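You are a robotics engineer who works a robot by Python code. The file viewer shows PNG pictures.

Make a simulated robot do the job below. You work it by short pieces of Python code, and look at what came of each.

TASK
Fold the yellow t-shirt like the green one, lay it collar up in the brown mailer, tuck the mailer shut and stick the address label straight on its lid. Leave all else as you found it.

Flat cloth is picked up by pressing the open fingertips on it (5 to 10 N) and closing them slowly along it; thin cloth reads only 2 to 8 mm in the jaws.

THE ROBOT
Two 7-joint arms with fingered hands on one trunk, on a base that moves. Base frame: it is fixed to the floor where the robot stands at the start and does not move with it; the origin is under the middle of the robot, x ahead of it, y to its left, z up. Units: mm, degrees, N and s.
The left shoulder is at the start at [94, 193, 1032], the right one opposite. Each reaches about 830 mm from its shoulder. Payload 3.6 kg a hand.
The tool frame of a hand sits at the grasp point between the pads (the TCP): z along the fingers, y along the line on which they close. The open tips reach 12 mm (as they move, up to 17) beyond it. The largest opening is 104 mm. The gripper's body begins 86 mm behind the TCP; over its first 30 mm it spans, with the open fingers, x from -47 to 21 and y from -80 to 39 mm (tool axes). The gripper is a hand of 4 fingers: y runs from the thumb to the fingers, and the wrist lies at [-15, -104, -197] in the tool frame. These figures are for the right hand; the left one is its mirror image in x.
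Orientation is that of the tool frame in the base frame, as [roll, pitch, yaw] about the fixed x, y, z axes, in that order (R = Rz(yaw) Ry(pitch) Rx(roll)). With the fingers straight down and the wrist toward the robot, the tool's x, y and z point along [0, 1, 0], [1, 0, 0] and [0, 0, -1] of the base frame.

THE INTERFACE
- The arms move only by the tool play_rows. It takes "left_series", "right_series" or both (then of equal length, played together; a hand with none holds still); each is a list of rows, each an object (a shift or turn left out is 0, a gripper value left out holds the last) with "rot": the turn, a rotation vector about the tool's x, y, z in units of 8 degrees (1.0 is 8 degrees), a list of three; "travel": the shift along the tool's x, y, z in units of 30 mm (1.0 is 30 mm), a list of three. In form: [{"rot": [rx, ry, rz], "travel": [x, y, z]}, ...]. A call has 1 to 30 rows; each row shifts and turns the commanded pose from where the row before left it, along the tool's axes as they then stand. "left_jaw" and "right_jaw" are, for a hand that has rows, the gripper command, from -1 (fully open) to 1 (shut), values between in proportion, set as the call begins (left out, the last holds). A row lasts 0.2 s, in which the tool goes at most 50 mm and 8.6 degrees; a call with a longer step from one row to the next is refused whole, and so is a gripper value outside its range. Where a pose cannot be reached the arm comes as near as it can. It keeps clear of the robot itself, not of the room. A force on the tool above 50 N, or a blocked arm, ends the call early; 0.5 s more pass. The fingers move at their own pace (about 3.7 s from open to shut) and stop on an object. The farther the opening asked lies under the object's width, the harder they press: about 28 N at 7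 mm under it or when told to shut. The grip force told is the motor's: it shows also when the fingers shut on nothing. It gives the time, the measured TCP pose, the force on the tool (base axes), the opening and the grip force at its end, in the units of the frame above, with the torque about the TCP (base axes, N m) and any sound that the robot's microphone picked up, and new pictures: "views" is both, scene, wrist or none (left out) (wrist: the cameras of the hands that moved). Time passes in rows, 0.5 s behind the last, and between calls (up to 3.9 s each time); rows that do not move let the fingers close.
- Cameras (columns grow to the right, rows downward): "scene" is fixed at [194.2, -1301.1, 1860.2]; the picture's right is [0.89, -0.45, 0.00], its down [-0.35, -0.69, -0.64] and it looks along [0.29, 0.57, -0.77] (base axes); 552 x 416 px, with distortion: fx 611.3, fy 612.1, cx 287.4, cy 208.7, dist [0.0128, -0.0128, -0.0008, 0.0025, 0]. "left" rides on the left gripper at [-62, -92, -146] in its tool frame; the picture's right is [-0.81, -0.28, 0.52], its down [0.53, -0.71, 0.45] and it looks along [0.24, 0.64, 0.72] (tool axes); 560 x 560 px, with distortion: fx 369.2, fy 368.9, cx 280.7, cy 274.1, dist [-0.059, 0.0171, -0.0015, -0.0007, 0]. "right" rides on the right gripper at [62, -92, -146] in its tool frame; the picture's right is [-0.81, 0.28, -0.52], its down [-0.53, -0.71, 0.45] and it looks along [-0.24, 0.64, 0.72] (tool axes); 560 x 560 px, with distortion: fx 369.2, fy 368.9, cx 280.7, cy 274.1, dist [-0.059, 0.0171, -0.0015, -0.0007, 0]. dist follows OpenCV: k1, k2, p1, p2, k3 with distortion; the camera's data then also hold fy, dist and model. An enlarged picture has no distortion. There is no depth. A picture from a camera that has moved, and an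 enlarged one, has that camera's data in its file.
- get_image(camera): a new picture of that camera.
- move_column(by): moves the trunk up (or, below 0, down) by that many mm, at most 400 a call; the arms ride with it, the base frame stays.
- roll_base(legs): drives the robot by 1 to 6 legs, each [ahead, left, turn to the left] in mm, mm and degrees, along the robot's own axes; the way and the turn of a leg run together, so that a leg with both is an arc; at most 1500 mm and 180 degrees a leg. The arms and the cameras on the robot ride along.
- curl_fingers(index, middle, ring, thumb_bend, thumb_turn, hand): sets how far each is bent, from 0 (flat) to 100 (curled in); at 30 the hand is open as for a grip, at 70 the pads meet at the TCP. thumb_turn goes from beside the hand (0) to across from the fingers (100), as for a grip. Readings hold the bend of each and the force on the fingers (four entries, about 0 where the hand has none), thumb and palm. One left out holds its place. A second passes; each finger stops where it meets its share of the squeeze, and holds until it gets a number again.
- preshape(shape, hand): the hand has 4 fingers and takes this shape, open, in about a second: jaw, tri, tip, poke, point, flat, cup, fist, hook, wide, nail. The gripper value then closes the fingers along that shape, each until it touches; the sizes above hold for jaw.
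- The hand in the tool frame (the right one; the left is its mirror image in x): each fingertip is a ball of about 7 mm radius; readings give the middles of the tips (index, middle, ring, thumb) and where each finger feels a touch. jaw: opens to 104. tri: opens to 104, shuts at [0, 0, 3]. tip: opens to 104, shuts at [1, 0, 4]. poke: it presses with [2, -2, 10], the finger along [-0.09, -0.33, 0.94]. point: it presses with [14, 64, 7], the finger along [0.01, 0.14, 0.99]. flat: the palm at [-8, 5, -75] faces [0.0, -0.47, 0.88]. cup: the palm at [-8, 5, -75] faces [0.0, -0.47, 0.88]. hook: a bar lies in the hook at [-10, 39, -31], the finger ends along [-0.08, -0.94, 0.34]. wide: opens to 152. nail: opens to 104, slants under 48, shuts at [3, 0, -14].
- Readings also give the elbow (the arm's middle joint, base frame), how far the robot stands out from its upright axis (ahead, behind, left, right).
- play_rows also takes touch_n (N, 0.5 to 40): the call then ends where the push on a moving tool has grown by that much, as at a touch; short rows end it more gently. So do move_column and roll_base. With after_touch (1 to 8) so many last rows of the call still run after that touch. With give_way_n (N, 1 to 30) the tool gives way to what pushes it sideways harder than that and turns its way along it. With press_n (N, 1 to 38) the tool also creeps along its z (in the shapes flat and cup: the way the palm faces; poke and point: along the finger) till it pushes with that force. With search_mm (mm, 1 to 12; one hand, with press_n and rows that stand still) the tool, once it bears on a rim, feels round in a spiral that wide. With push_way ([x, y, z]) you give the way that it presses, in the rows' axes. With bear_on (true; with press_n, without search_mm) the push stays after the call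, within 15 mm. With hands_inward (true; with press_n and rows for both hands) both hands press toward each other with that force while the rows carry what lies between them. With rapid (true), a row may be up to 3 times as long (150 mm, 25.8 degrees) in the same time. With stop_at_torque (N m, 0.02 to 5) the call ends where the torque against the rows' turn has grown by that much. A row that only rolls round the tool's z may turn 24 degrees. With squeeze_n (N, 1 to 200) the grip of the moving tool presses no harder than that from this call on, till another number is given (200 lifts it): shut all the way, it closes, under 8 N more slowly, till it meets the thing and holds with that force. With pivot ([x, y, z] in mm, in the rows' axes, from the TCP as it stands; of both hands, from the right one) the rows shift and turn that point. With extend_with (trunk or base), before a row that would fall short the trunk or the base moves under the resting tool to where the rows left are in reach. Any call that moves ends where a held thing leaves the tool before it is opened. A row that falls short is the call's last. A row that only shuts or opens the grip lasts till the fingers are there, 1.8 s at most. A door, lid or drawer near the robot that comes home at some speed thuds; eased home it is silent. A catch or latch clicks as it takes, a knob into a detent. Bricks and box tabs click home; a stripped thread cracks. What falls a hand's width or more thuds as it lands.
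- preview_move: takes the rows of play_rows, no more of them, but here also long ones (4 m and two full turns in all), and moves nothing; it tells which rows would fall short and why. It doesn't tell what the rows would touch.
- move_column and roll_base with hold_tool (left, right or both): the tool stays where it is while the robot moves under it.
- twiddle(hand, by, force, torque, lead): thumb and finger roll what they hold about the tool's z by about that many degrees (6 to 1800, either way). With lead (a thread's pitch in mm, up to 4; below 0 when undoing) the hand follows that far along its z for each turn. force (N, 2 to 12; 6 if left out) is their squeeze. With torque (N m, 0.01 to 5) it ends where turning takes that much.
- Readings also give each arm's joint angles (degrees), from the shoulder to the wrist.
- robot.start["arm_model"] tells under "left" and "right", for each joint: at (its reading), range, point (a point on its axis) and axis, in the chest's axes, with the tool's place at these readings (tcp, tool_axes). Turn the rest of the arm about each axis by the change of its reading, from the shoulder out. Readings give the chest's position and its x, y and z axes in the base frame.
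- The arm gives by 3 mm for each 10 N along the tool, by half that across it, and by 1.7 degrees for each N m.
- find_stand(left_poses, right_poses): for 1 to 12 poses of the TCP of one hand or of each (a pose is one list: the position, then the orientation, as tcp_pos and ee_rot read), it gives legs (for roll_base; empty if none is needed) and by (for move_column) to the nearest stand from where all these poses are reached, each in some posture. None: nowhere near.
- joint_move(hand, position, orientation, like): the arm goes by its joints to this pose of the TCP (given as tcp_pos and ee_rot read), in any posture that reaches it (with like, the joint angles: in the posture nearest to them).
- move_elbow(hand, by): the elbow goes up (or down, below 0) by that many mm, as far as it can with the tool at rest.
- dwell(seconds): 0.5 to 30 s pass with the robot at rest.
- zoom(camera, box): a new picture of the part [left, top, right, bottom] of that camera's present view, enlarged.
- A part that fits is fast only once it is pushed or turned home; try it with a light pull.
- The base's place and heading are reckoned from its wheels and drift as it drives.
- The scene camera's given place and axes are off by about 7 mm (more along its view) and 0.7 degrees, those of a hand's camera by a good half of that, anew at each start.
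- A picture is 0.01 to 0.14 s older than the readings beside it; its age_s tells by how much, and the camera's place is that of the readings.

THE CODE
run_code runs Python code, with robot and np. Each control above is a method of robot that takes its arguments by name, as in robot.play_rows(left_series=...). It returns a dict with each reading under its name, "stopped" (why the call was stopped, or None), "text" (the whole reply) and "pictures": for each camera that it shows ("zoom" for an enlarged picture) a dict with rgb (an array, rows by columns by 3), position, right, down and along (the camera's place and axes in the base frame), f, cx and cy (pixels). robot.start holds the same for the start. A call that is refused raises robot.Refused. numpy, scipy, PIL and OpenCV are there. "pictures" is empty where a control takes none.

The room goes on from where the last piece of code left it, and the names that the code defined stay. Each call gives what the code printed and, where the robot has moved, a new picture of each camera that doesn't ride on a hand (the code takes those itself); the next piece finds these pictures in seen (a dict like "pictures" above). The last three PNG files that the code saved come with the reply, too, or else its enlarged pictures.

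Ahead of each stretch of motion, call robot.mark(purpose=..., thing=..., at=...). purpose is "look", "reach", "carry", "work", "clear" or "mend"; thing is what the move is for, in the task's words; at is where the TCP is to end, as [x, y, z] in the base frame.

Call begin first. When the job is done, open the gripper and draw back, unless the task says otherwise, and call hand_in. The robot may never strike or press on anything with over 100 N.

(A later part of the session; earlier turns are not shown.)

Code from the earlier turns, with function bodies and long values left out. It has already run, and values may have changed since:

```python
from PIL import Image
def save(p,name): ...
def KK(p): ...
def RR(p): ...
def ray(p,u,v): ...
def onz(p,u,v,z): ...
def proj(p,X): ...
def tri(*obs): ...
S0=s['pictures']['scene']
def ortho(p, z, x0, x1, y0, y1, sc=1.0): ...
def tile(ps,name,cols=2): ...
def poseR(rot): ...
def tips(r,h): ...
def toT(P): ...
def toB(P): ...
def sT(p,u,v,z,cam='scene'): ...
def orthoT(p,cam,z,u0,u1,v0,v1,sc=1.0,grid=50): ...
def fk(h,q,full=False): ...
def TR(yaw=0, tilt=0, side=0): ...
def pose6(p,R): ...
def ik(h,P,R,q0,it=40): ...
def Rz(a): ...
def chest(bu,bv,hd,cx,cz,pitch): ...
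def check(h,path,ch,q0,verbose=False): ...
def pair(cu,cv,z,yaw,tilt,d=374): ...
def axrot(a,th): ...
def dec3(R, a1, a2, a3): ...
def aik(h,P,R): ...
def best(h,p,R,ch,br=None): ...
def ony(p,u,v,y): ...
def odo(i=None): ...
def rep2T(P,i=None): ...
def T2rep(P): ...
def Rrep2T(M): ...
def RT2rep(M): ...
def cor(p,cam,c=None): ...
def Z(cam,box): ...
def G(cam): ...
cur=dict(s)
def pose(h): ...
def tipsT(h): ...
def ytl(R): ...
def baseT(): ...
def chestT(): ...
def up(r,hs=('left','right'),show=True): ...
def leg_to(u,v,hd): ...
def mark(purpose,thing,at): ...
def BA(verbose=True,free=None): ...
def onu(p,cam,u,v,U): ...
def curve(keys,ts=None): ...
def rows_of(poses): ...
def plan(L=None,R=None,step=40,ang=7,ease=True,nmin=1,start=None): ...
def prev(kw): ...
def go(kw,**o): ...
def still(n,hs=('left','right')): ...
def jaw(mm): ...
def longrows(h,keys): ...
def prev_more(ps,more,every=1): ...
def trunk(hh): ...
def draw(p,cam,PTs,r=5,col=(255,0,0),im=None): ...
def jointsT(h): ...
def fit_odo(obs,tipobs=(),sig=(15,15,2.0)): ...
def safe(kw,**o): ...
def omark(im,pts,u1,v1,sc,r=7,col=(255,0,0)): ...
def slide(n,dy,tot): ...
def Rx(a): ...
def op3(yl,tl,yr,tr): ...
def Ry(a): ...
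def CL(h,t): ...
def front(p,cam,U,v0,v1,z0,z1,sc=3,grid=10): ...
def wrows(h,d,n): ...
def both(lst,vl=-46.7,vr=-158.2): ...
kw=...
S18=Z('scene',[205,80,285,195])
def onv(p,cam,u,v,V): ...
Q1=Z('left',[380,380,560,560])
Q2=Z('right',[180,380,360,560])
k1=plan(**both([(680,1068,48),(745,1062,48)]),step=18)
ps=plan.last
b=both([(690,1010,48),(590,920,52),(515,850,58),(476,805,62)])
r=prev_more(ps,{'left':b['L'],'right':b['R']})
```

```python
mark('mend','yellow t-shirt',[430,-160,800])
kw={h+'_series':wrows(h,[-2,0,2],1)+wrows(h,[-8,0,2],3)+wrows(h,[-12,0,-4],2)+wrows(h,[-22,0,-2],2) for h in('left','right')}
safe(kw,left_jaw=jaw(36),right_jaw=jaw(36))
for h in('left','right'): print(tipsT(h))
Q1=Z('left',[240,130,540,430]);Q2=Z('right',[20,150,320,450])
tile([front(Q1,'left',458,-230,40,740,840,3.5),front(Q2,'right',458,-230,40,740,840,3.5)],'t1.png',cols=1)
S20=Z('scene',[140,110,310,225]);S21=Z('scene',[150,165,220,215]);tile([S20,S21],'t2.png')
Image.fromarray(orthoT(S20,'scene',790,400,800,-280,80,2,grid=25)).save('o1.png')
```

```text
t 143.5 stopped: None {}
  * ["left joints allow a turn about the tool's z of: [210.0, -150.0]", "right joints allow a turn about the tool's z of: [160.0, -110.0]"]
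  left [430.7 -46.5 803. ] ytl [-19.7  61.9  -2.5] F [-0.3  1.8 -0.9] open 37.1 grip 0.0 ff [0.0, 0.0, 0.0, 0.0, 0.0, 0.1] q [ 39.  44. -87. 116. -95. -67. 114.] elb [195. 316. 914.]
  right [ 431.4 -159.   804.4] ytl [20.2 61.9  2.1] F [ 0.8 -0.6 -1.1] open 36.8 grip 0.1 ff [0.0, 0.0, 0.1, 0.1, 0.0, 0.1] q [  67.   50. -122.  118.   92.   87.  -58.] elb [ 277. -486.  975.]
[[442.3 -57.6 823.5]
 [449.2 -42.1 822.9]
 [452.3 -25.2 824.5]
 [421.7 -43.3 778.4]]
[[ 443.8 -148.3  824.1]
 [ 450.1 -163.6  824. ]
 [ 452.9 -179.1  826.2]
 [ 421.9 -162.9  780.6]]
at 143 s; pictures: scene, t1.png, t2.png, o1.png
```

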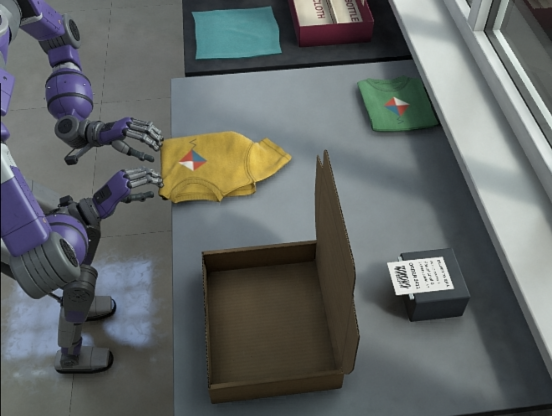

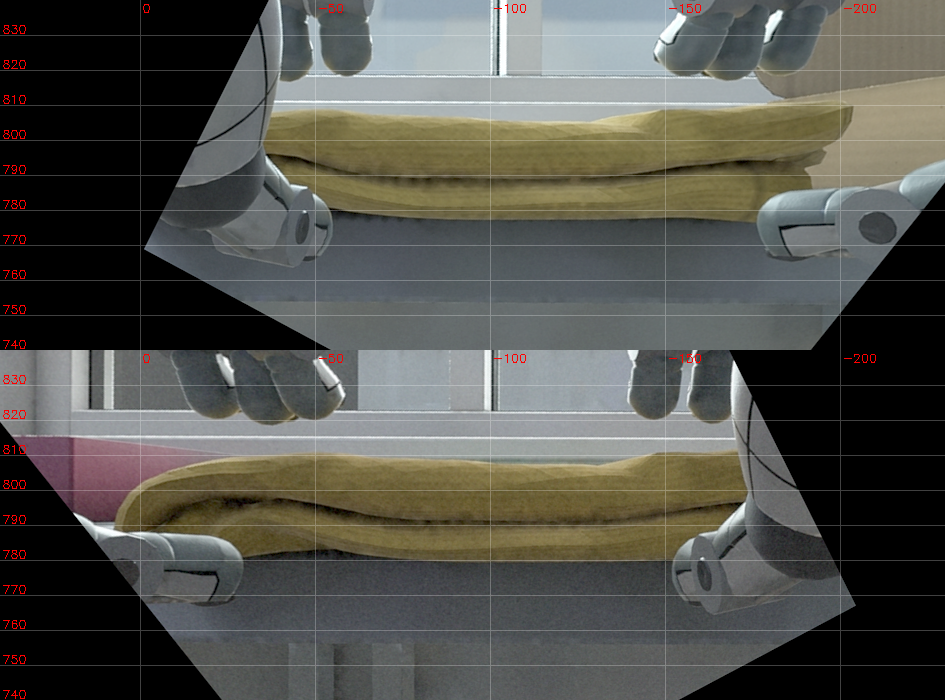

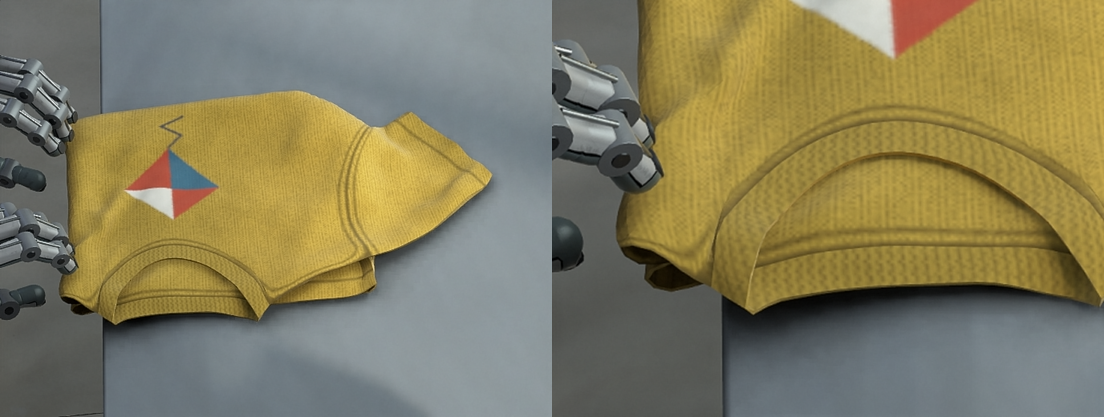

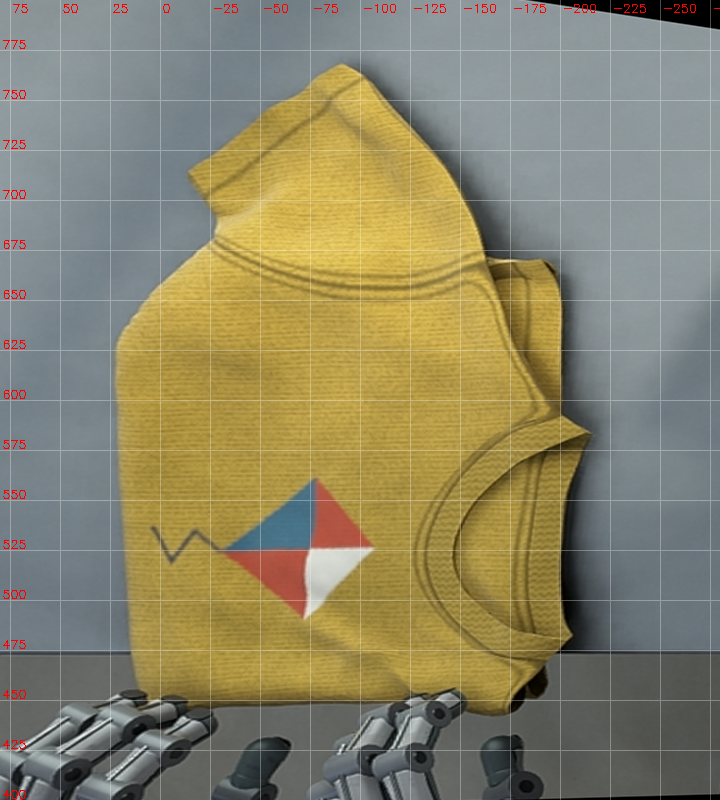

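```python
Q3=Z('left',[420,170,560,310]);tile([Q3,S21],'t1.png')
def Rw(yaw,tilt): return TR(yaw,tilt)
Lk=[([470,-60,880],TR(-35,45)),([640,-90,865],TR(-65,10)),([712,-101,820],TR(-75,0))]
Rk=[([425,-185,802],TR(35,62)),([425,-200,802],TR(50,62)),([430,-203,802],TR(60,62))]
kw=plan(L=Lk,R=Rk,step=35);prev(kw)
more={'left':[([712,-101,793],TR(-75)),([710,-60,880],TR(-80,5)),([710,15,915],TR(-85,15)),([710,100,880],TR(-90,30)),([710,135,815],TR(-95,38))],
      'right':[([455,-172,815],TR(60,62)),([455,-120,925],TR(70,45)),([455,15,985],TR(75,20)),([455,150,920],TR(80,0)),([455,195,830],TR(80,-10))]}
prev_more(plan.last,more)
```

```text
preview 13 rows: every row is in reach
left fingertips at the last pose, as now bent (base frame): [[641.0, -356.0, 818.0], [658.0, -357.0, 818.0], [675.0, -358.0, 822.0], [650.0, -306.0, 818.0]]
right fingertips at the last pose, as now bent (base frame): [[356.0, -323.0, 821.0], [368.0, -336.0, 821.0], [376.0, -350.0, 823.0], [342.0, -344.0, 777.0]]
preview 18 rows: left hand would fall short: row 17, 18 (row 17: the arm is stretched; short by 21.0 mm and 3.0 degrees; the last pose is in reach with the trunk moved by -200.0 mm; with extend_with the robot looks for a place from which the rows are in reach)
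right hand would fall short: row 18 (row 18: the arm would meet the robot's body; short by 50.0 mm and 5.0 degrees; another posture of the arm reaches the last pose; with extend_with the robot looks for a place from which the rows are in reach)
left fingertips at the last pose, as now bent (base frame): [[708.0, -125.0, 828.0], [723.0, -132.0, 828.0], [740.0, -137.0, 831.0], [730.0, -90.0, 797.0]]
right fingertips at the last pose, as now bent (base frame): [[505.0, 55.0, 822.0], [520.0, 47.0, 822.0], [534.0, 40.0, 826.0], [486.0, 9.0, 832.0]]
at 143 s; pictures: scene, t1.png
```

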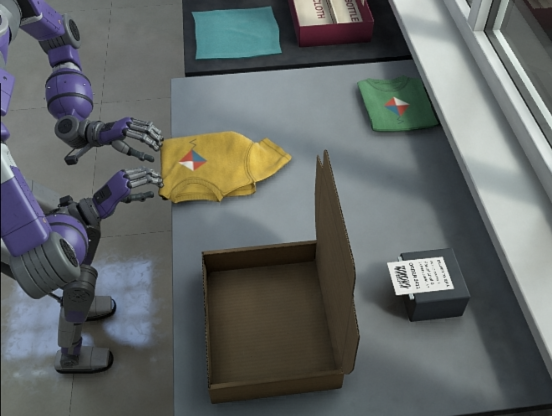

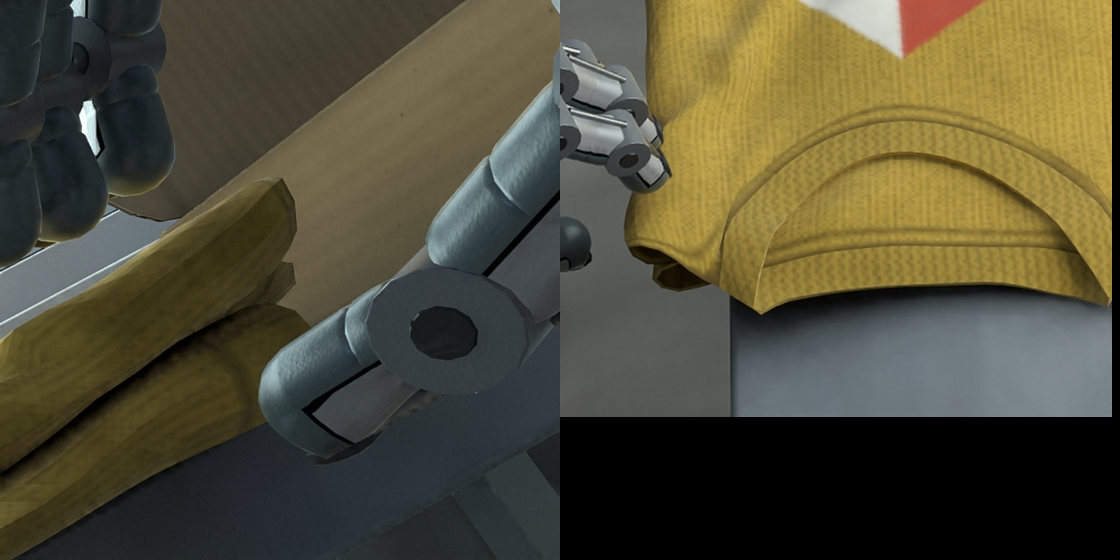

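```python
X,e=tri((cor(Q3,'left'),291,200),(cor(S21,'scene'),627-560,243));print('upper corner',toT(X),e)
X,e=tri((cor(Q3,'left'),290,263),(cor(S21,'scene'),762-560,314));print('collar tip?',toT(X),e)
print('lower corner',sT(S21,655-560,275,785),sT(S21,665-560,290,780))
Lk=[([470,-60,880],TR(-30,45)),([640,-90,865],TR(-52,10)),([708,-101,820],TR(-60,0))]
Rk=[([425,-180,802],TR(32,62)),([425,-192,802],TR(42,62)),([428,-196,802],TR(50,62))]
kw=plan(L=Lk,R=Rk,step=35);ps=plan.last
for ye,te,ue in ((85,5,460),(70,10,460),(60,0,460),(85,20,460)):
    more={'left':[([708,-101,793],TR(-60)),([706,-60,880],Rx(-5)@TR(-60)),([706,15,915],Rx(-15)@TR(-58)),([706,100,880],Rx(-28)@TR(-55)),([706,135,815],Rx(-35)@TR(-50))],
      'right':[([455,-172,815],TR(50,62)),([455,-120,925],TR(62,45)),([455,15,985],TR(ye,25)),([ue,150,920],TR(ye,te+5)),([ue,195,830],TR(ye,te))]}
    print(ye,te,ue);prev_more(ps,more)
```

```text
upper corner [ 445.2 -190.5  805.8] [2.2 2.2]
collar tip? [ 483.7 -214.1  797.8] [0.6 0.6]
lower corner [ 450.9 -182.7  785. ] [ 453.1 -184.5  780. ]
85 5 460
preview 17 rows: every row is in reach
left fingertips at the last pose, as now bent (base frame): [[723.0, -130.0, 825.0], [738.0, -126.0, 819.0], [754.0, -119.0, 816.0], [707.0, -87.0, 801.0]]
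right fingertips at the last pose, as now bent (base frame): [[509.0, 55.0, 829.0], [524.0, 48.0, 829.0], [539.0, 42.0, 833.0], [494.0, 6.0, 825.0]]
70 10 460
preview 17 rows: every row is in reach
left fingertips at the last pose, as now bent (base frame): [[723.0, -130.0, 825.0], [738.0, -126.0, 819.0], [754.0, -119.0, 816.0], [707.0, -87.0, 801.0]]
right fingertips at the last pose, as now bent (base frame): [[515.0, 53.0, 831.0], [528.0, 43.0, 831.0], [540.0, 32.0, 835.0], [488.0, 10.0, 823.0]]
60 0 460
preview 17 rows: every row is in reach
left fingertips at the last pose, as now bent (base frame): [[723.0, -130.0, 825.0], [738.0, -126.0, 819.0], [754.0, -119.0, 816.0], [707.0, -87.0, 801.0]]
right fingertips at the last pose, as now bent (base frame): [[519.0, 51.0, 826.0], [530.0, 38.0, 826.0], [541.0, 26.0, 830.0], [485.0, 12.0, 827.0]]
85 20 460
preview 17 rows: every row is in reach
left fingertips at the last pose, as now bent (base frame): [[723.0, -130.0, 825.0], [738.0, -126.0, 819.0], [754.0, -119.0, 816.0], [707.0, -87.0, 801.0]]
right fingertips at the last pose, as now bent (base frame): [[508.0, 55.0, 835.0], [524.0, 48.0, 835.0], [538.0, 40.0, 839.0], [495.0, 8.0, 819.0]]
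at 143 s; pictures: scene
```

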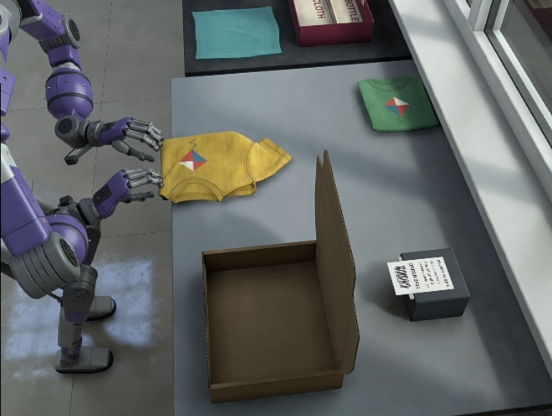

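```python
mark('mend','yellow t-shirt',[708,-101,793])
Lk=[([470,-60,880],TR(-30,45)),([640,-90,865],TR(-52,10)),([708,-101,820],TR(-60,0))]
Rk=[([418,-182,810],TR(32,62)),([422,-203,819],TR(44,62)),([432,-207,821],TR(52,62))]
safe(plan(L=Lk,R=Rk,step=35),left_jaw=jaw(38))
for h in('left','right'): print(tipsT(h))
L22=G('left');R22=G('right')
tile([L22,R22,omark(orthoT(L22,'left',786,600,850,-220,30,2.2,grid=25),tipsT('left'),850,30,2.2),Z('right',[140,250,380,490])],'t1.png')
```

```text
t 146.3 stopped: None {}
  * ["left joints allow a turn about the tool's z of: [30.0, 0.0]", "right joints allow a turn about the tool's z of: [110.0, -180.0]"]
  left [ 708.  -102.4  821.8] ytl [-60.1   0.5   0. ] F [-0.5 -0.1 -0.4] open 38.6 grip 0.1 ff [0.0, 0.0, 0.0, 0.0, 0.0, 0.0] q [ 109.   15. -100.   60.  101.  -39.  -22.] elb [ 454.  176. 1096.]
  right [ 432.3 -207.6  820.1] ytl [52.  62.1 -0.2] F [ 0.3 -0.4 -1.1] open 36.8 grip 0.0 ff [0.0, 0.0, 0.1, 0.0, 0.0, 0.0] q [  81.   69. -123.  110.   59.   64.  -16.] elb [ 250. -545. 1060.]
[[ 716.4 -127.5  819. ]
 [ 730.3 -119.6  817.9]
 [ 744.9 -110.7  821.8]
 [ 693.8  -78.3  818.1]]
[[ 437.4 -192.   839.8]
 [ 450.5 -202.2  840. ]
 [ 460.5 -214.2  842.4]
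 [ 426.4 -216.   796.3]]
at 146 s; pictures: scene, t1.png
```

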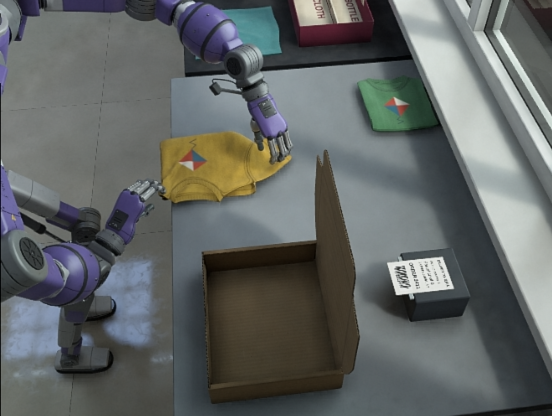

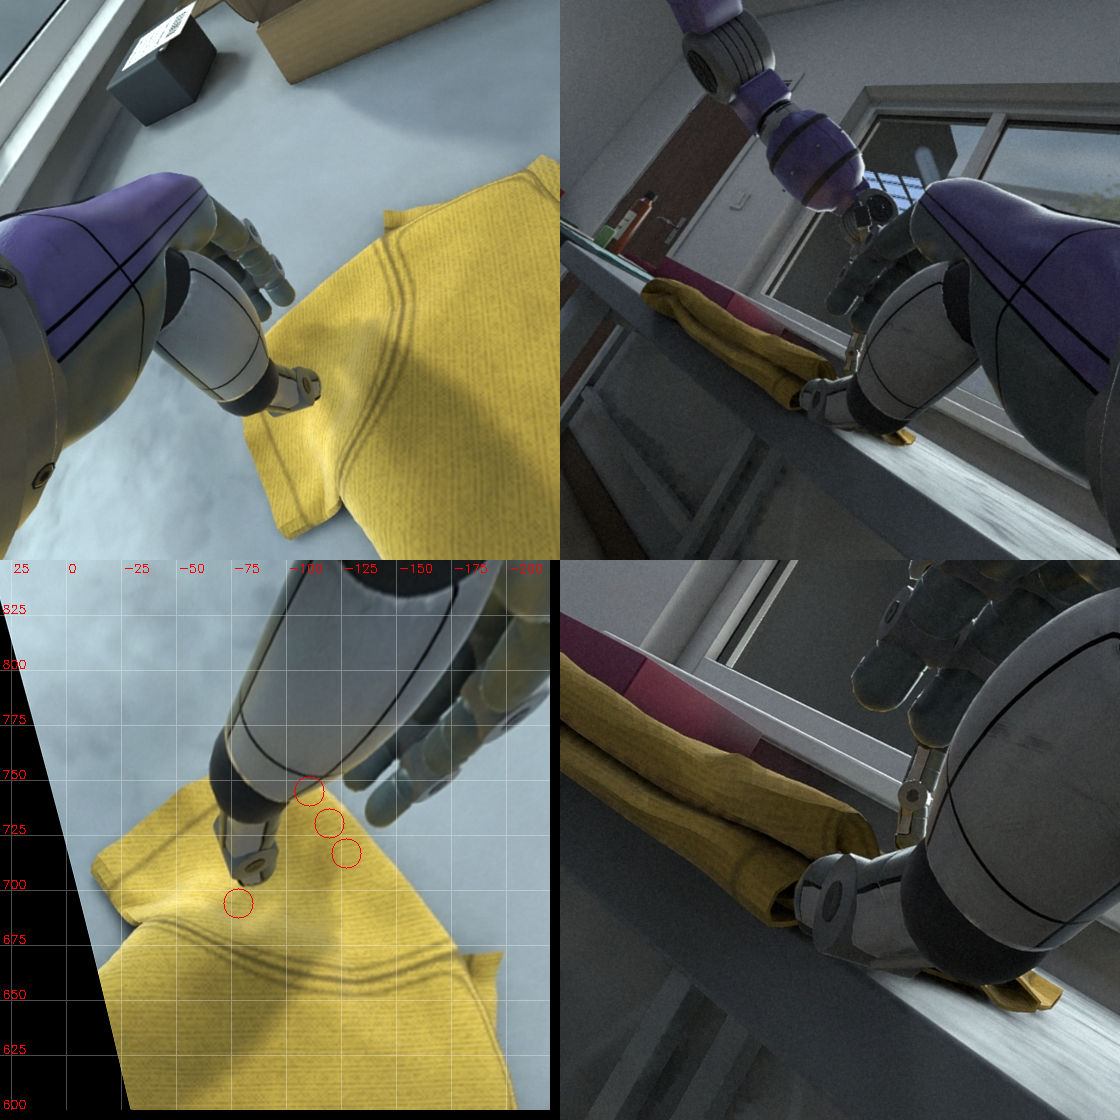

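```python
safe(plan(L=[([713,-103,796.5],TR(-60))],step=12))
r=go(still(6,('left',)),press_n=8)
if not r['stopped'] and cur['left_force'][2]>5:
    go({'left_series':slide(6,-2.2,9)},press_n=8,left_jaw=1)
    print(tipsT('left'))
    safe(plan(L=[([704,-88,850],TR(-60))],step=14))
L22=G('left');R22=G('right')
tile([L22,R22,Z('scene',[140,110,310,225]),Z('right',[140,250,380,490])],'t1.png')
```

```text
t 147.2 stopped: None {}
  * ["left joints allow a turn about the tool's z of: [20.0, 0.0]"]
  left [ 712.6 -103.   796.2] ytl [-60.   -0.2   0. ] F [-0.2  0.2  0.1] open 38.6 grip 0.0 ff [0.0, 0.0, 0.1, 0.1, 0.0, 0.0] q [105.  12. -98.  54. 102. -39. -27.] elb [ 453.  161. 1079.]
t 148.9 stopped: None {}
  * ['left_mean force: [-0.83, 0.84, 6.05]', 'right_mean force: [0.13, -0.52, -1.18]', "left joints allow a turn about the tool's z of: [20.0, 0.0]"]
  left [ 713.8 -103.5  792.9] ytl [-60.    0.2   0.2] F [-1.3  0.9  8.1] open 38.0 grip 0.1 ff [0.0, 0.0, 0.0, 0.1, 0.1, 0.0] q [105.  12. -98.  53. 102. -38. -27.] elb [ 452.  160. 1075.]
t 151.3 stopped: None {}
  * ['left_mean force: [-0.27, -0.87, 8.63]', 'right_mean force: [0.12, -0.58, -1.17]', "left joints allow a turn about the tool's z of: [20.0, 0.0]"]
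  left [707.2 -92.7 793.6] ytl [-60.    0.1   0.2] F [-0.7 -0.   9.2] open 0.0 grip 28.1 ff [0.0, 0.0, 0.0, 0.0, 0.0, 0.0] q [105.  15. -98.  57. 100. -38. -25.] elb [ 450.  175. 1078.]
[[704.  -98.8 789. ]
 [718.6 -90.7 788.4]
 [731.2 -79.  794. ]
 [701.7 -83.1 789.4]]
t 153.1 stopped: None {}
  * ["left joints allow a turn about the tool's z of: [30.0, -10.0]"]
  left [703.4 -86.3 845.3] ytl [-59.9  -0.4  -0.2] F [-0.2  0.3 -0.1] open 0.0 grip 28.1 ff [0.1, 0.0, 0.1, 0.0, 0.1, 0.1] q [110.  19. -97.  65.  99. -42. -19.] elb [ 452.  195. 1107.]
at 154 s; pictures: scene, t1.png
```

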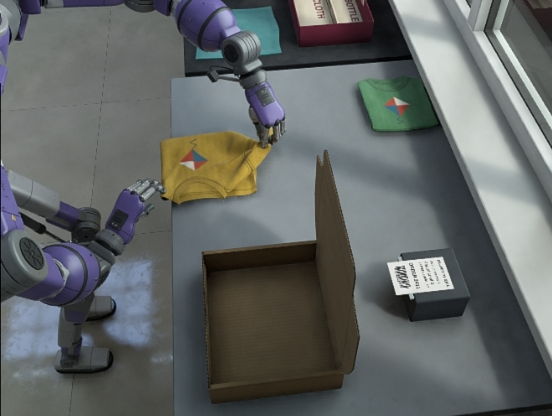

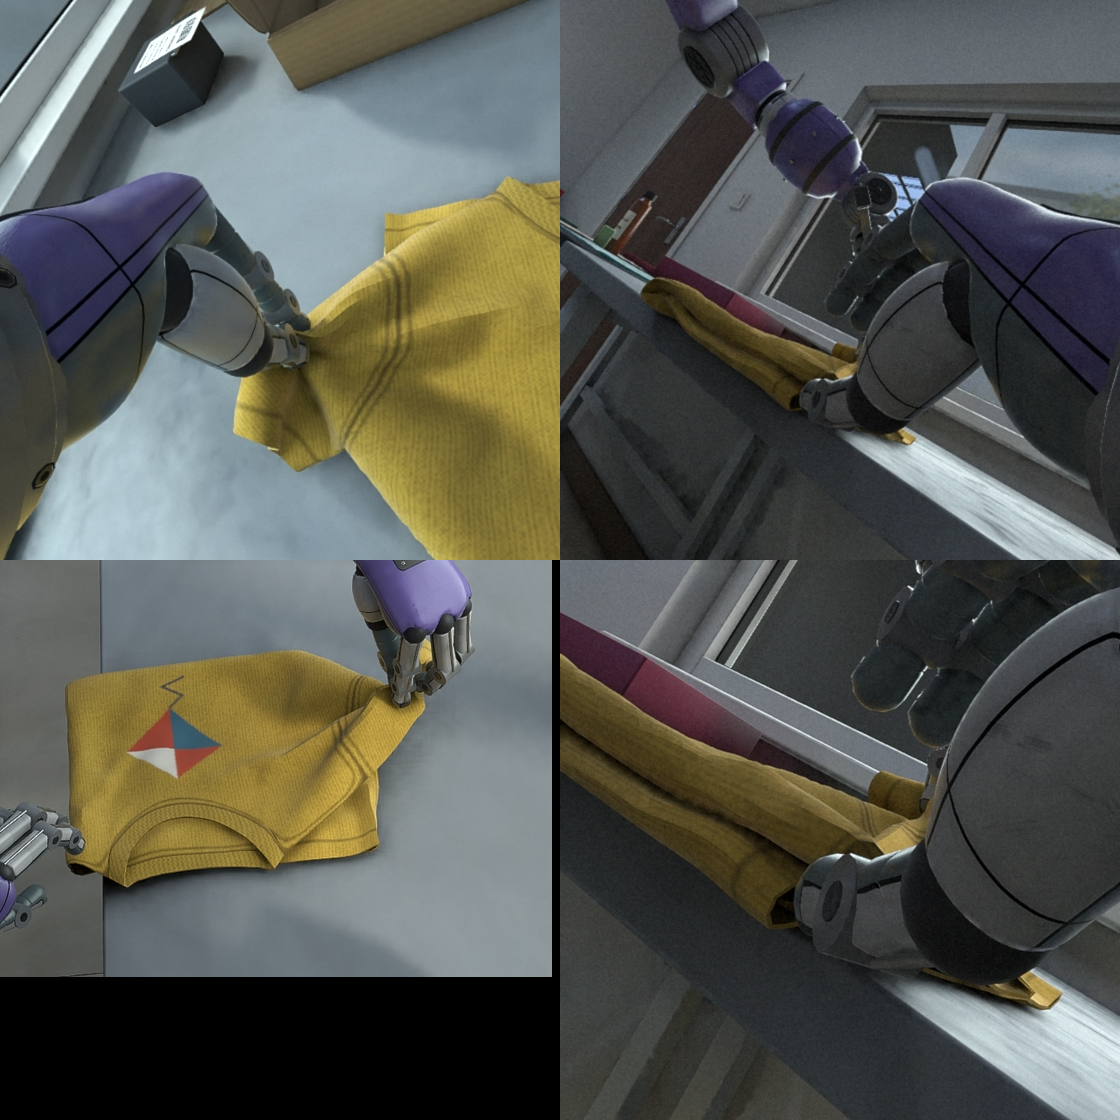

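```python
T1=Z('right',[215,340,315,440]);T2=Z('scene',[150,165,220,215]);tile([(255*(T1['rgb']/255.)**0.6),T2],'t1.png')
```

```text
at 154 s; pictures: t1.png
```

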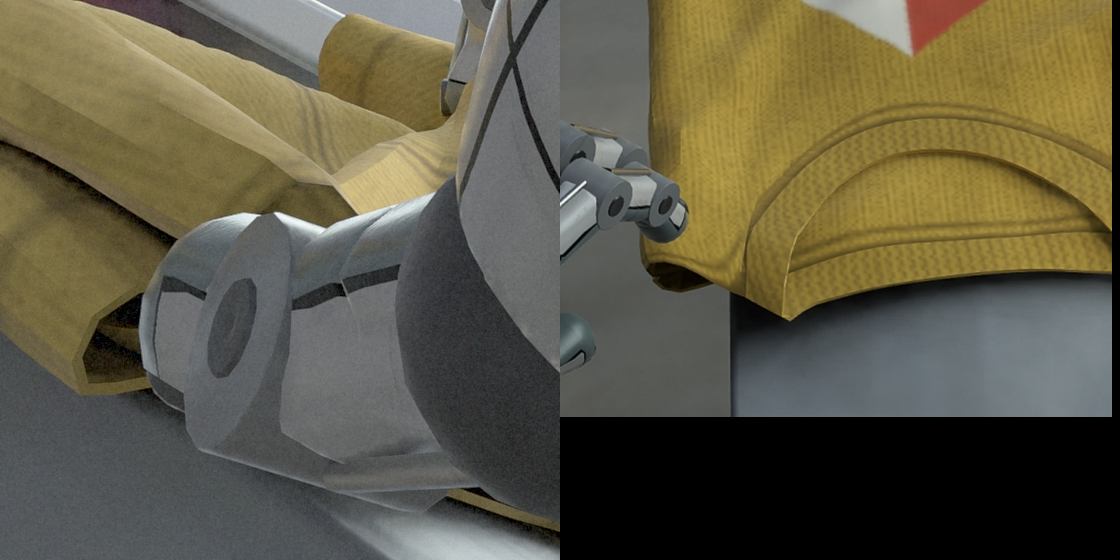

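```python
X,e=tri((cor(T1,'right'),333,186),(cor(T2,'scene'),648-560,259));print('upper corner',toT(X),e)
X,e=tri((cor(T1,'right'),76,370),(cor(T2,'scene'),654-560,278));print('lower corner',toT(X),e)
X,e=tri((cor(T1,'right'),82,392),(cor(T2,'scene'),664-560,290));print('lower bottom',toT(X),e)
print(proj(cor(T2,'scene'),toB(tipsT('right'))),proj(cor(T1,'right'),toB(tipsT('right'))))
```

```text
upper corner [ 453.4 -199.8  809.3] [1.4 1.4]
lower corner [ 451.3 -184.5  782.5] [2.3 2.3]
lower bottom [ 453.3 -186.   780.1] [1.2 1.2]
[[ 17.  177.3]
 [ 62.7 198.7]
 [ 96.5 220.8]
 [  2.9 342.2]] [[ 345.8 -187.5]
 [ 481.5 -104.5]
 [ 626.3  -47.8]
 [ 249.8  314.9]]
at 154 s; pictures: none, as the robot has not moved
```

```python
mark('mend','yellow t-shirt',[468,-176,822])
off=np.array([5.9,8.4,23.8]);Rr=TR(52,62)
safe(plan(R=[(np.array(p)+off,Rr) for p in ((446,-212,789),(460,-200,789),(461,-197,802),(461,-185,804))],step=7))
T1=Z('right',[190,290,340,440]);T2=Z('scene',[150,165,220,215])
go({'right_series':wrows('right',[-3,-2,-10],6)+wrows('right',[0,0,0],3)},right_jaw=1)
print(tipsT('right'))
T3=Z('right',[190,290,340,440]);T4=Z('scene',[150,165,220,215])
tile([(255*(T1['rgb']/255.)**0.6),T2,(255*(T3['rgb']/255.)**0.6),T4],'t1.png')
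```

```text
t 156.2 stopped: None {}
  * ["right joints allow a turn about the tool's z of: [120.0, -130.0]"]
  right [ 466.6 -176.4  827.6] ytl [52.3 62.1  0. ] F [ 0.5 -1.  -1. ] open 36.8 grip 0.0 ff [0.0, 0.0, 0.1, 0.1, 0.0, 0.0] q [  82.   65. -118.  110.   64.   58.  -17.] elb [ 270. -534. 1050.]
t 158.7 stopped: None {}
  * ['left_mean force: [-0.21, 0.21, 0.02]', 'right_mean force: [0.13, -0.96, -0.85]', "right joints allow a turn about the tool's z of: [120.0, -130.0]"]
  right [ 463.5 -178.   817.4] ytl [52.3 62.1  0. ] F [ 0.6 -0.8 -0.8] open 0.0 grip 28.2 ff [0.1, 0.1, 0.1, 0.0, 0.1, 0.0] q [  80.   64. -118.  108.   63.   59.  -17.] elb [ 271. -530. 1044.]
[[ 463.4 -169.8  818.7]
 [ 475.  -182.6  815.4]
 [ 484.9 -194.7  817.6]
 [ 462.3 -178.5  807.3]]
at 159 s; pictures: scene, t1.png
```

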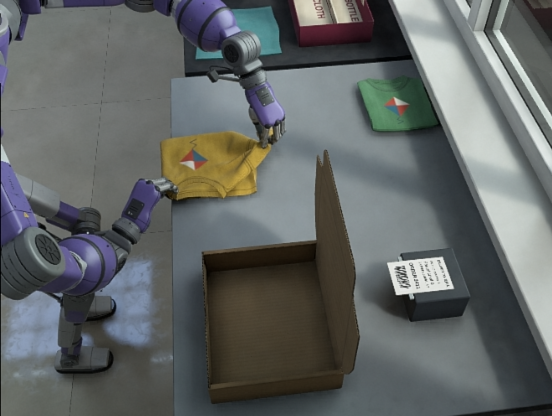

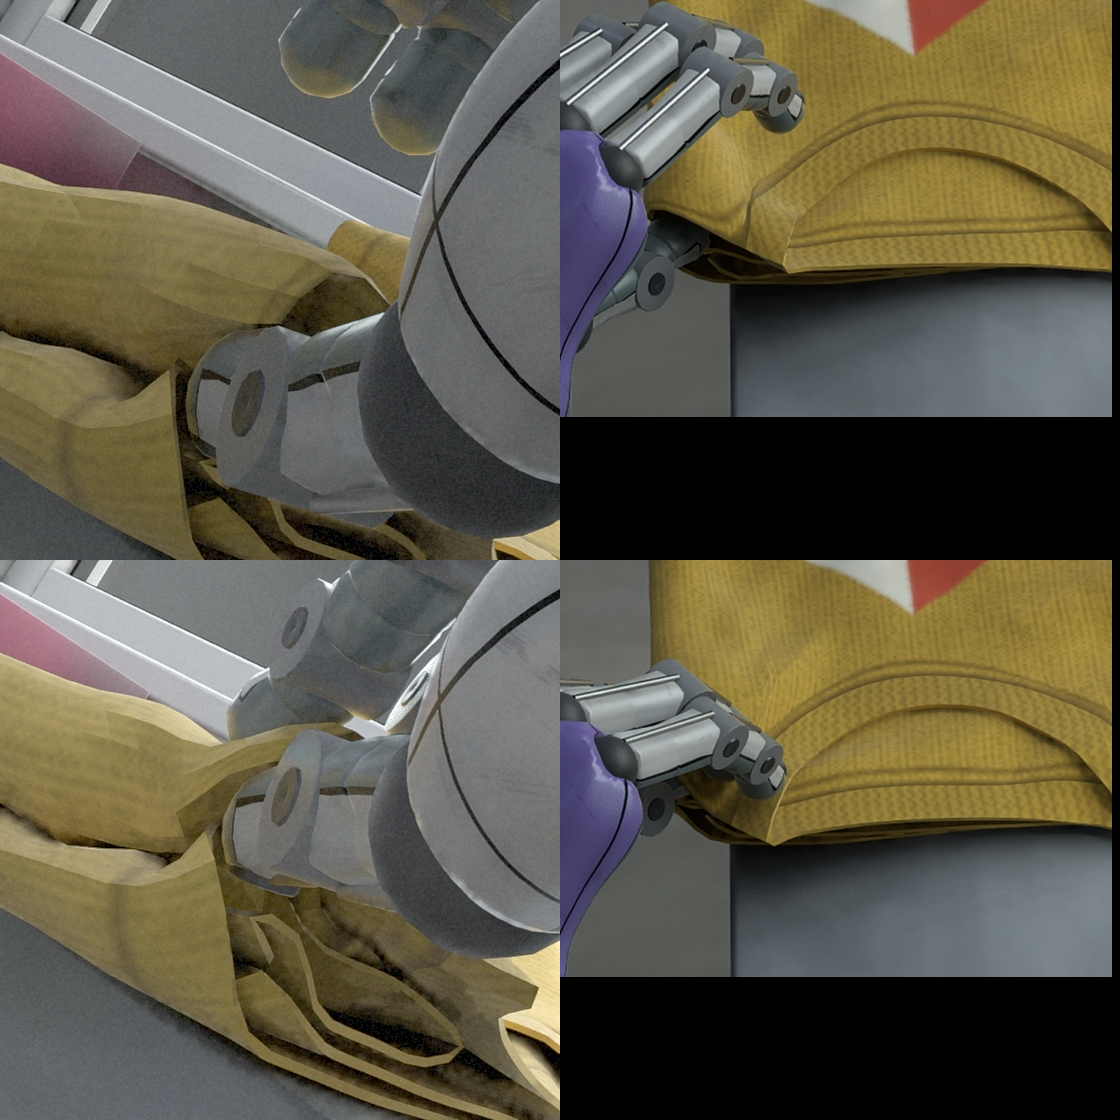

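```python
mark('mend','yellow t-shirt',[460,195,830])
safe(plan(L=[([703,-76,865],Rx(-2)@TR(-60))],R=[([463,-166,868],TR(55,56))],step=12))
T3=Z('right',[130,270,350,490]);T4=Z('scene',[140,110,310,225])
tile([(255*(T3['rgb']/255.)**0.6),T4],'t1.png')
```

```text
t 160.5 stopped: None {}
  * ["left joints allow a turn about the tool's z of: [40.0, -10.0]", "right joints allow a turn about the tool's z of: [70.0, -190.0]"]
  left [703.1 -76.2 865.4] ytl [-60.    2.   -0.8] F [-0.1  0.2 -0.3] open 0.0 grip 27.8 ff [0.1, 0.0, 0.0, 0.1, 0.1, 0.1] q [112.  22. -97.  69. 101. -42. -20.] elb [ 449.  214. 1116.]
  right [ 463.  -166.1  868.8] ytl [54.8 56.1  0.2] F [ 0.3 -0.9 -1.3] open 0.0 grip 28.7 ff [0.0, 0.0, 0.0, 0.1, 0.0, 0.0] q [  90.   72. -118.  122.   66.   43.  -17.] elb [ 254. -551. 1085.]
at 161 s; pictures: scene, t1.png
```

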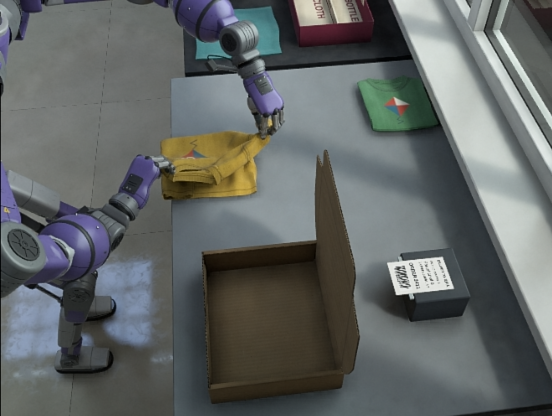

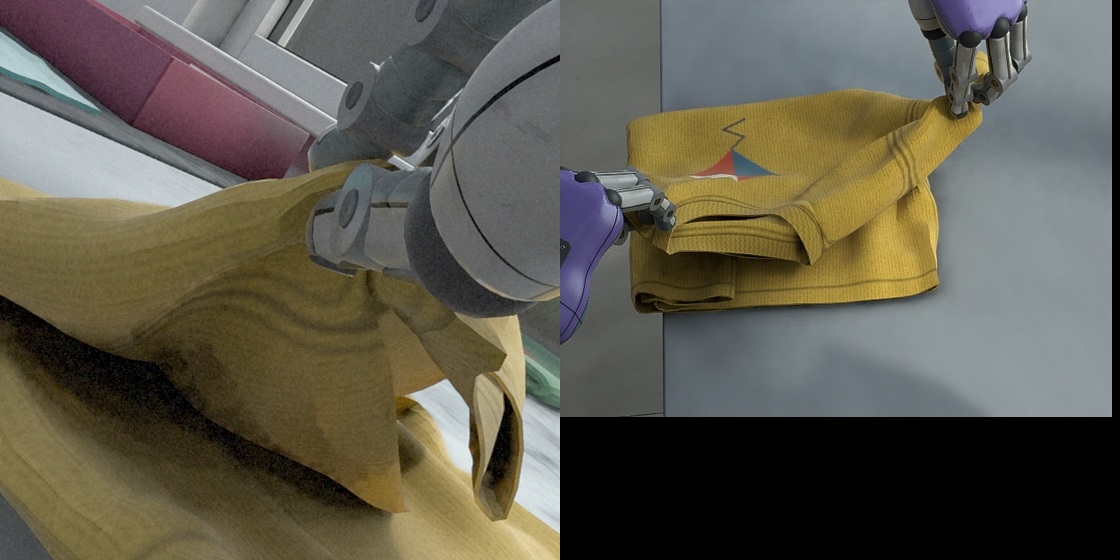

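```python
Lk=[([702,-40,893],Rx(-7)@TR(-60)),([702,25,905],Rx(-15)@TR(-58)),([704,90,888],Rx(-24)@TR(-55)),([708,125,858],Rx(-30)@TR(-52))]
Rk=[([462,-110,945],TR(62,45)),([461,20,992],TR(76,25)),([460,135,955],TR(82,12)),([461,190,895],TR(84,5))]
safe(plan(L=Lk,R=Rk,step=20))
L22=G('left');R22=G('right')
tile([L22,R22],'t1.png');save(Z('scene',[130,40,330,225]),'t2.png')
```

```text
t 165.7 stopped: None {}
  * ["left joints allow a turn about the tool's z of: [20.0, -30.0]", "right joints allow a turn about the tool's z of: [0.0, -70.0]"]
  left [707.5 125.  857.8] ytl [-48.   22.8 -19.7] F [-0.   1.3 -1.1] open 0.0 grip 27.8 ff [0.0, 0.0, 0.0, 0.1, 0.0, 0.0] q [ 90.  42. -68.  53. 136. -57. -64.] elb [ 374.  314. 1047.]
  right [461.7 190.2 893.6] ytl [83.8  4.8 -0.1] F [0.3 0.3 0. ] open 0.0 grip 27.5 ff [0.1, 0.0, 0.0, 0.0, 0.0, 0.0] q [ 148.  -19. -133.   92.  151.   -2.  -23.] elb [ 414. -139. 1277.]
at 166 s; pictures: scene, t1.png, t2.png
```

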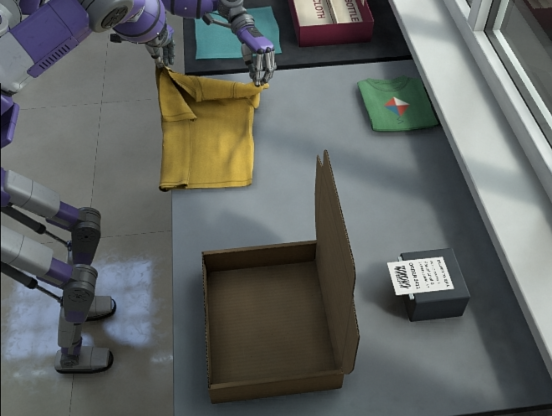

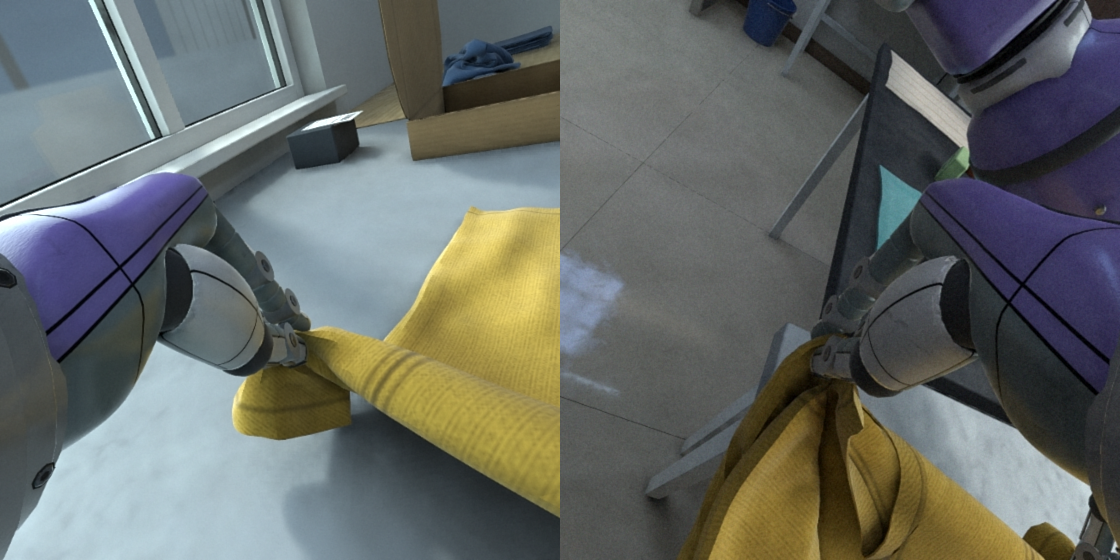

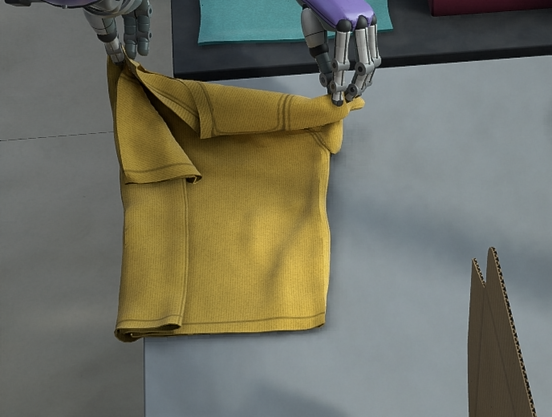

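```python
S23=Z('scene',[130,40,330,225]);print('hem',sT(S23,326,326,784),sT(S23,118,338,784))
Lk=[([711,150,835],Rx(-38)@TR(-50)),([714,165,815],Rx(-45)@TR(-50))]
Rk=[([461,218,862],TR(84,0)),([461,232,822],TR(84,-5))]
kw=plan(L=Lk,R=Rk,step=14);r=prev(kw)
```

```text
hem [ 663.7 -165.1  784. ] [ 446.2 -154.2  784. ]
preview 7 rows: left hand would fall short: row 5, 6, 7 (row 5: the arm is stretched; short by 6.0 mm and 1.0 degrees; the last pose is in reach with the trunk moved by -150.0 mm; with extend_with the robot looks for a place from which the rows are in reach)
left fingertips at the last pose, as now bent (base frame): [[731.0, -87.0, 817.0], [746.0, -80.0, 807.0], [760.0, -74.0, 802.0], [732.0, -77.0, 808.0]]
right fingertips at the last pose, as now bent (base frame): [[511.0, 72.0, 817.0], [526.0, 58.0, 819.0], [540.0, 54.0, 822.0], [512.0, 58.0, 820.0]]
at 166 s; pictures: scene, 365_zoom.png
```

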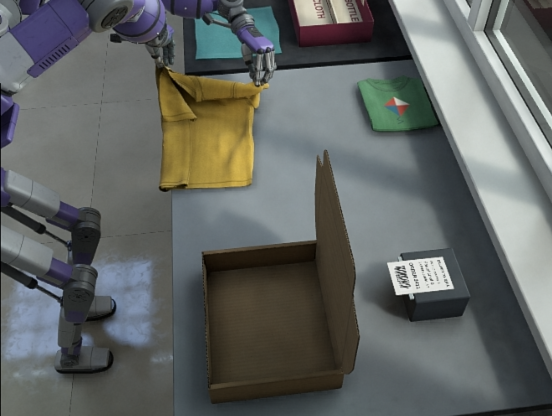

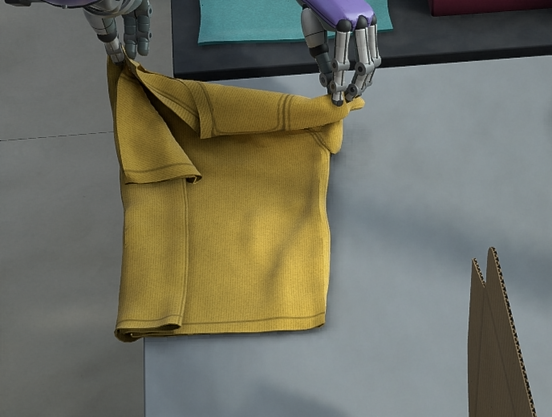

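```python
Lk=[([708,148,836],Rx(-36)@TR(-44)),([708,163,816],Rx(-42)@TR(-38))]
Rk=[([461,218,862],TR(84,0)),([461,232,822],TR(84,-5))]
safe(plan(L=Lk,R=Rk,step=14))
L23=G('left');R23=G('right')
tile([L23,R23],'t1.png');S23=Z('scene',[130,40,330,225]);save(S23,'t2.png')
Image.fromarray(orthoT(S23,'scene',788,400,800,-220,330,1.7,grid=25)).save('o1.png')
```

```text
t 169.7 stopped: None {}
  * ["left joints allow a turn about the tool's z of: [0.0, -140.0]", "right joints allow a turn about the tool's z of: [40.0, -20.0]"]
  left [708.6 162.8 815.8] ytl [-29.9  24.3 -35.4] F [-0.2  1.4 -1.6] open 0.0 grip 27.8 ff [0.0, 0.0, 0.0, 0.0, 0.0, 0.0] q [ 81.  37. -54.  36. 140. -62. -65.] elb [ 369.  293. 1009.]
  right [460.6 232.4 821.7] ytl [84.3 -4.7  0.3] F [0.5 0.2 0.1] open 0.0 grip 28.1 ff [0.1, 0.0, 0.0, 0.0, 0.0, 0.0] q [ 98. -17. -92.  68.  69. -54.   3.] elb [ 423. -141. 1054.]
at 170 s; pictures: scene, t1.png, t2.png, o1.png
```

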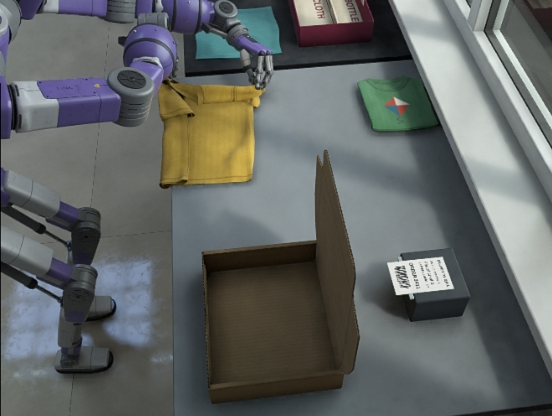

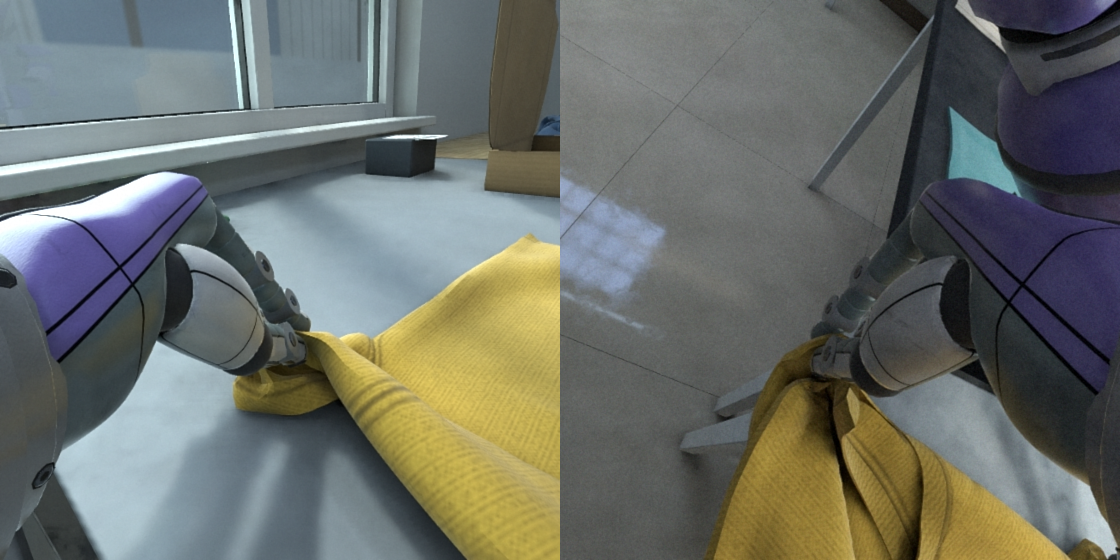

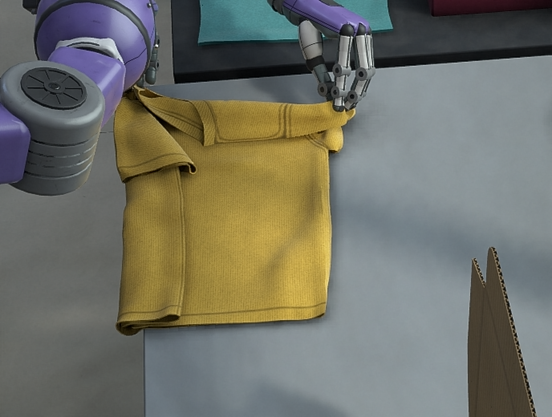

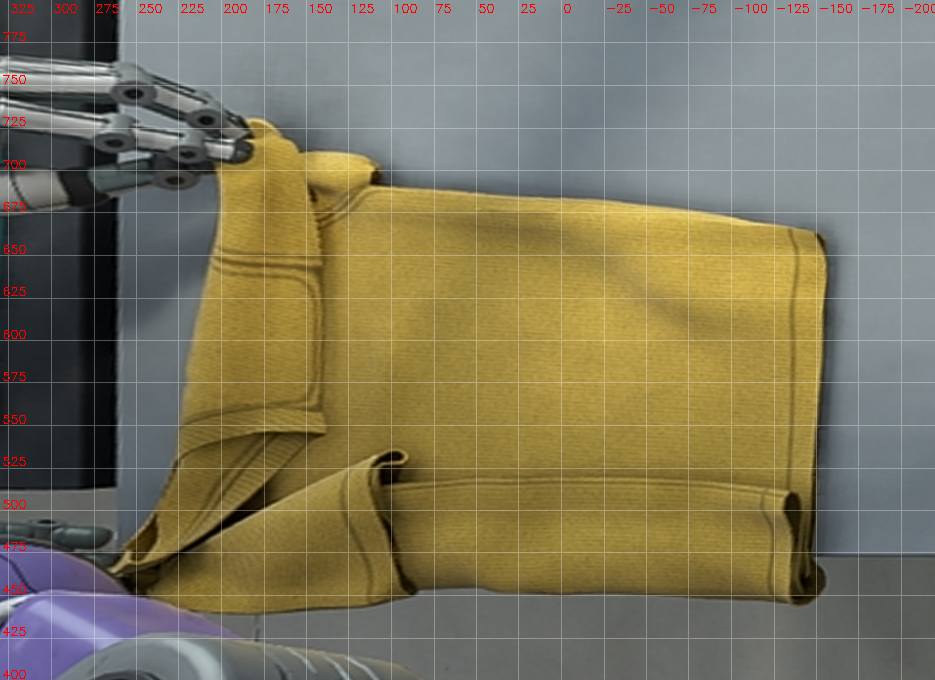

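```python
U1=Z('scene',[155,160,215,205]);U2=Z('scene',[205,155,265,200])
mark('clear','yellow t-shirt',[600,230,900])
kw=plan(L=[([706,192,824],Rx(-38)@TR(-36)),([670,225,870],Rx(-25)@TR(-25,10)),([560,260,900],TR(-10,35))],R=[([452,246,835],TR(84,-3)),([440,235,880],TR(78,8)),([440,90,900],TR(55,30))],step=22);r=prev(kw)
if 'every row' in r['text']:
    go(still(4),left_jaw=jaw(30),right_jaw=jaw(30))
    go(kw)
L23=G('left');R23=G('right')
tile([L23,R23,U1,U2],'t1.png');S23=Z('scene',[130,40,330,225]);save(S23,'t2.png')
Image.fromarray(orthoT(S23,'scene',788,400,800,-220,330,1.7,grid=25)).save('o1.png')
```

```text
preview 15 rows: every row is in reach
left fingertips at the last pose, as now bent (base frame): [[622.0, 51.0, 898.0], [628.0, 70.0, 897.0], [632.0, 85.0, 900.0], [617.0, 62.0, 893.0]]
right fingertips at the last pose, as now bent (base frame): [[452.0, -53.0, 899.0], [458.0, -73.0, 897.0], [467.0, -85.0, 901.0], [446.0, -66.0, 894.0]]
t 171.3 stopped: None {}
  * ['left_mean force: [0.54, 1.35, -1.45]', 'right_mean force: [0.45, -0.16, 0.02]', "left joints allow a turn about the tool's z of: [0.0, -140.0]", "right joints allow a turn about the tool's z of: [40.0, -20.0]"]
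  left [708.6 163.1 816. ] ytl [-29.8  24.3 -35.3] F [ 0.3  1.5 -1.6] open 29.6 grip 0.0 ff [0.0, 0.0, 0.1, 0.0, 0.0, 0.0] q [ 81.  37. -54.  36. 140. -62. -65.] elb [ 368.  294. 1009.]
  right [460.6 232.  822.1] ytl [84.3 -4.7  0.2] F [ 0.4 -0.1 -0.1] open 31.3 grip 0.1 ff [0.0, 0.0, 0.0, 0.1, 0.0, 0.0] q [ 98. -17. -92.  68.  69. -54.   3.] elb [ 423. -142. 1054.]
t 175.1 stopped: None {}
  * ["left joints allow a turn about the tool's z of: [20.0, -130.0]", "right joints allow a turn about the tool's z of: [90.0, -120.0]"]
  left [560.2 260.5 899.4] ytl [-10.   35.2  -0. ] F [-0.4  1.  -0.3] open 29.3 grip 0.1 ff [0.0, 0.0, 0.1, 0.0, 0.1, 0.1] q [ 31.  97. -41. 126. -46. -31. 129.] elb [ 172.  435. 1174.]
  right [439.1  90.2 900.9] ytl [55.3 29.8 -0.2] F [ 0.5 -0.2 -0.3] open 31.3 grip 0.1 ff [0.0, 0.0, 0.0, 0.0, 0.1, 0.0] q [ 78.  22. -85. 131.   2. -60.  55.] elb [ 380. -354.  962.]
at 175 s; pictures: scene, t1.png, t2.png, o1.png
```

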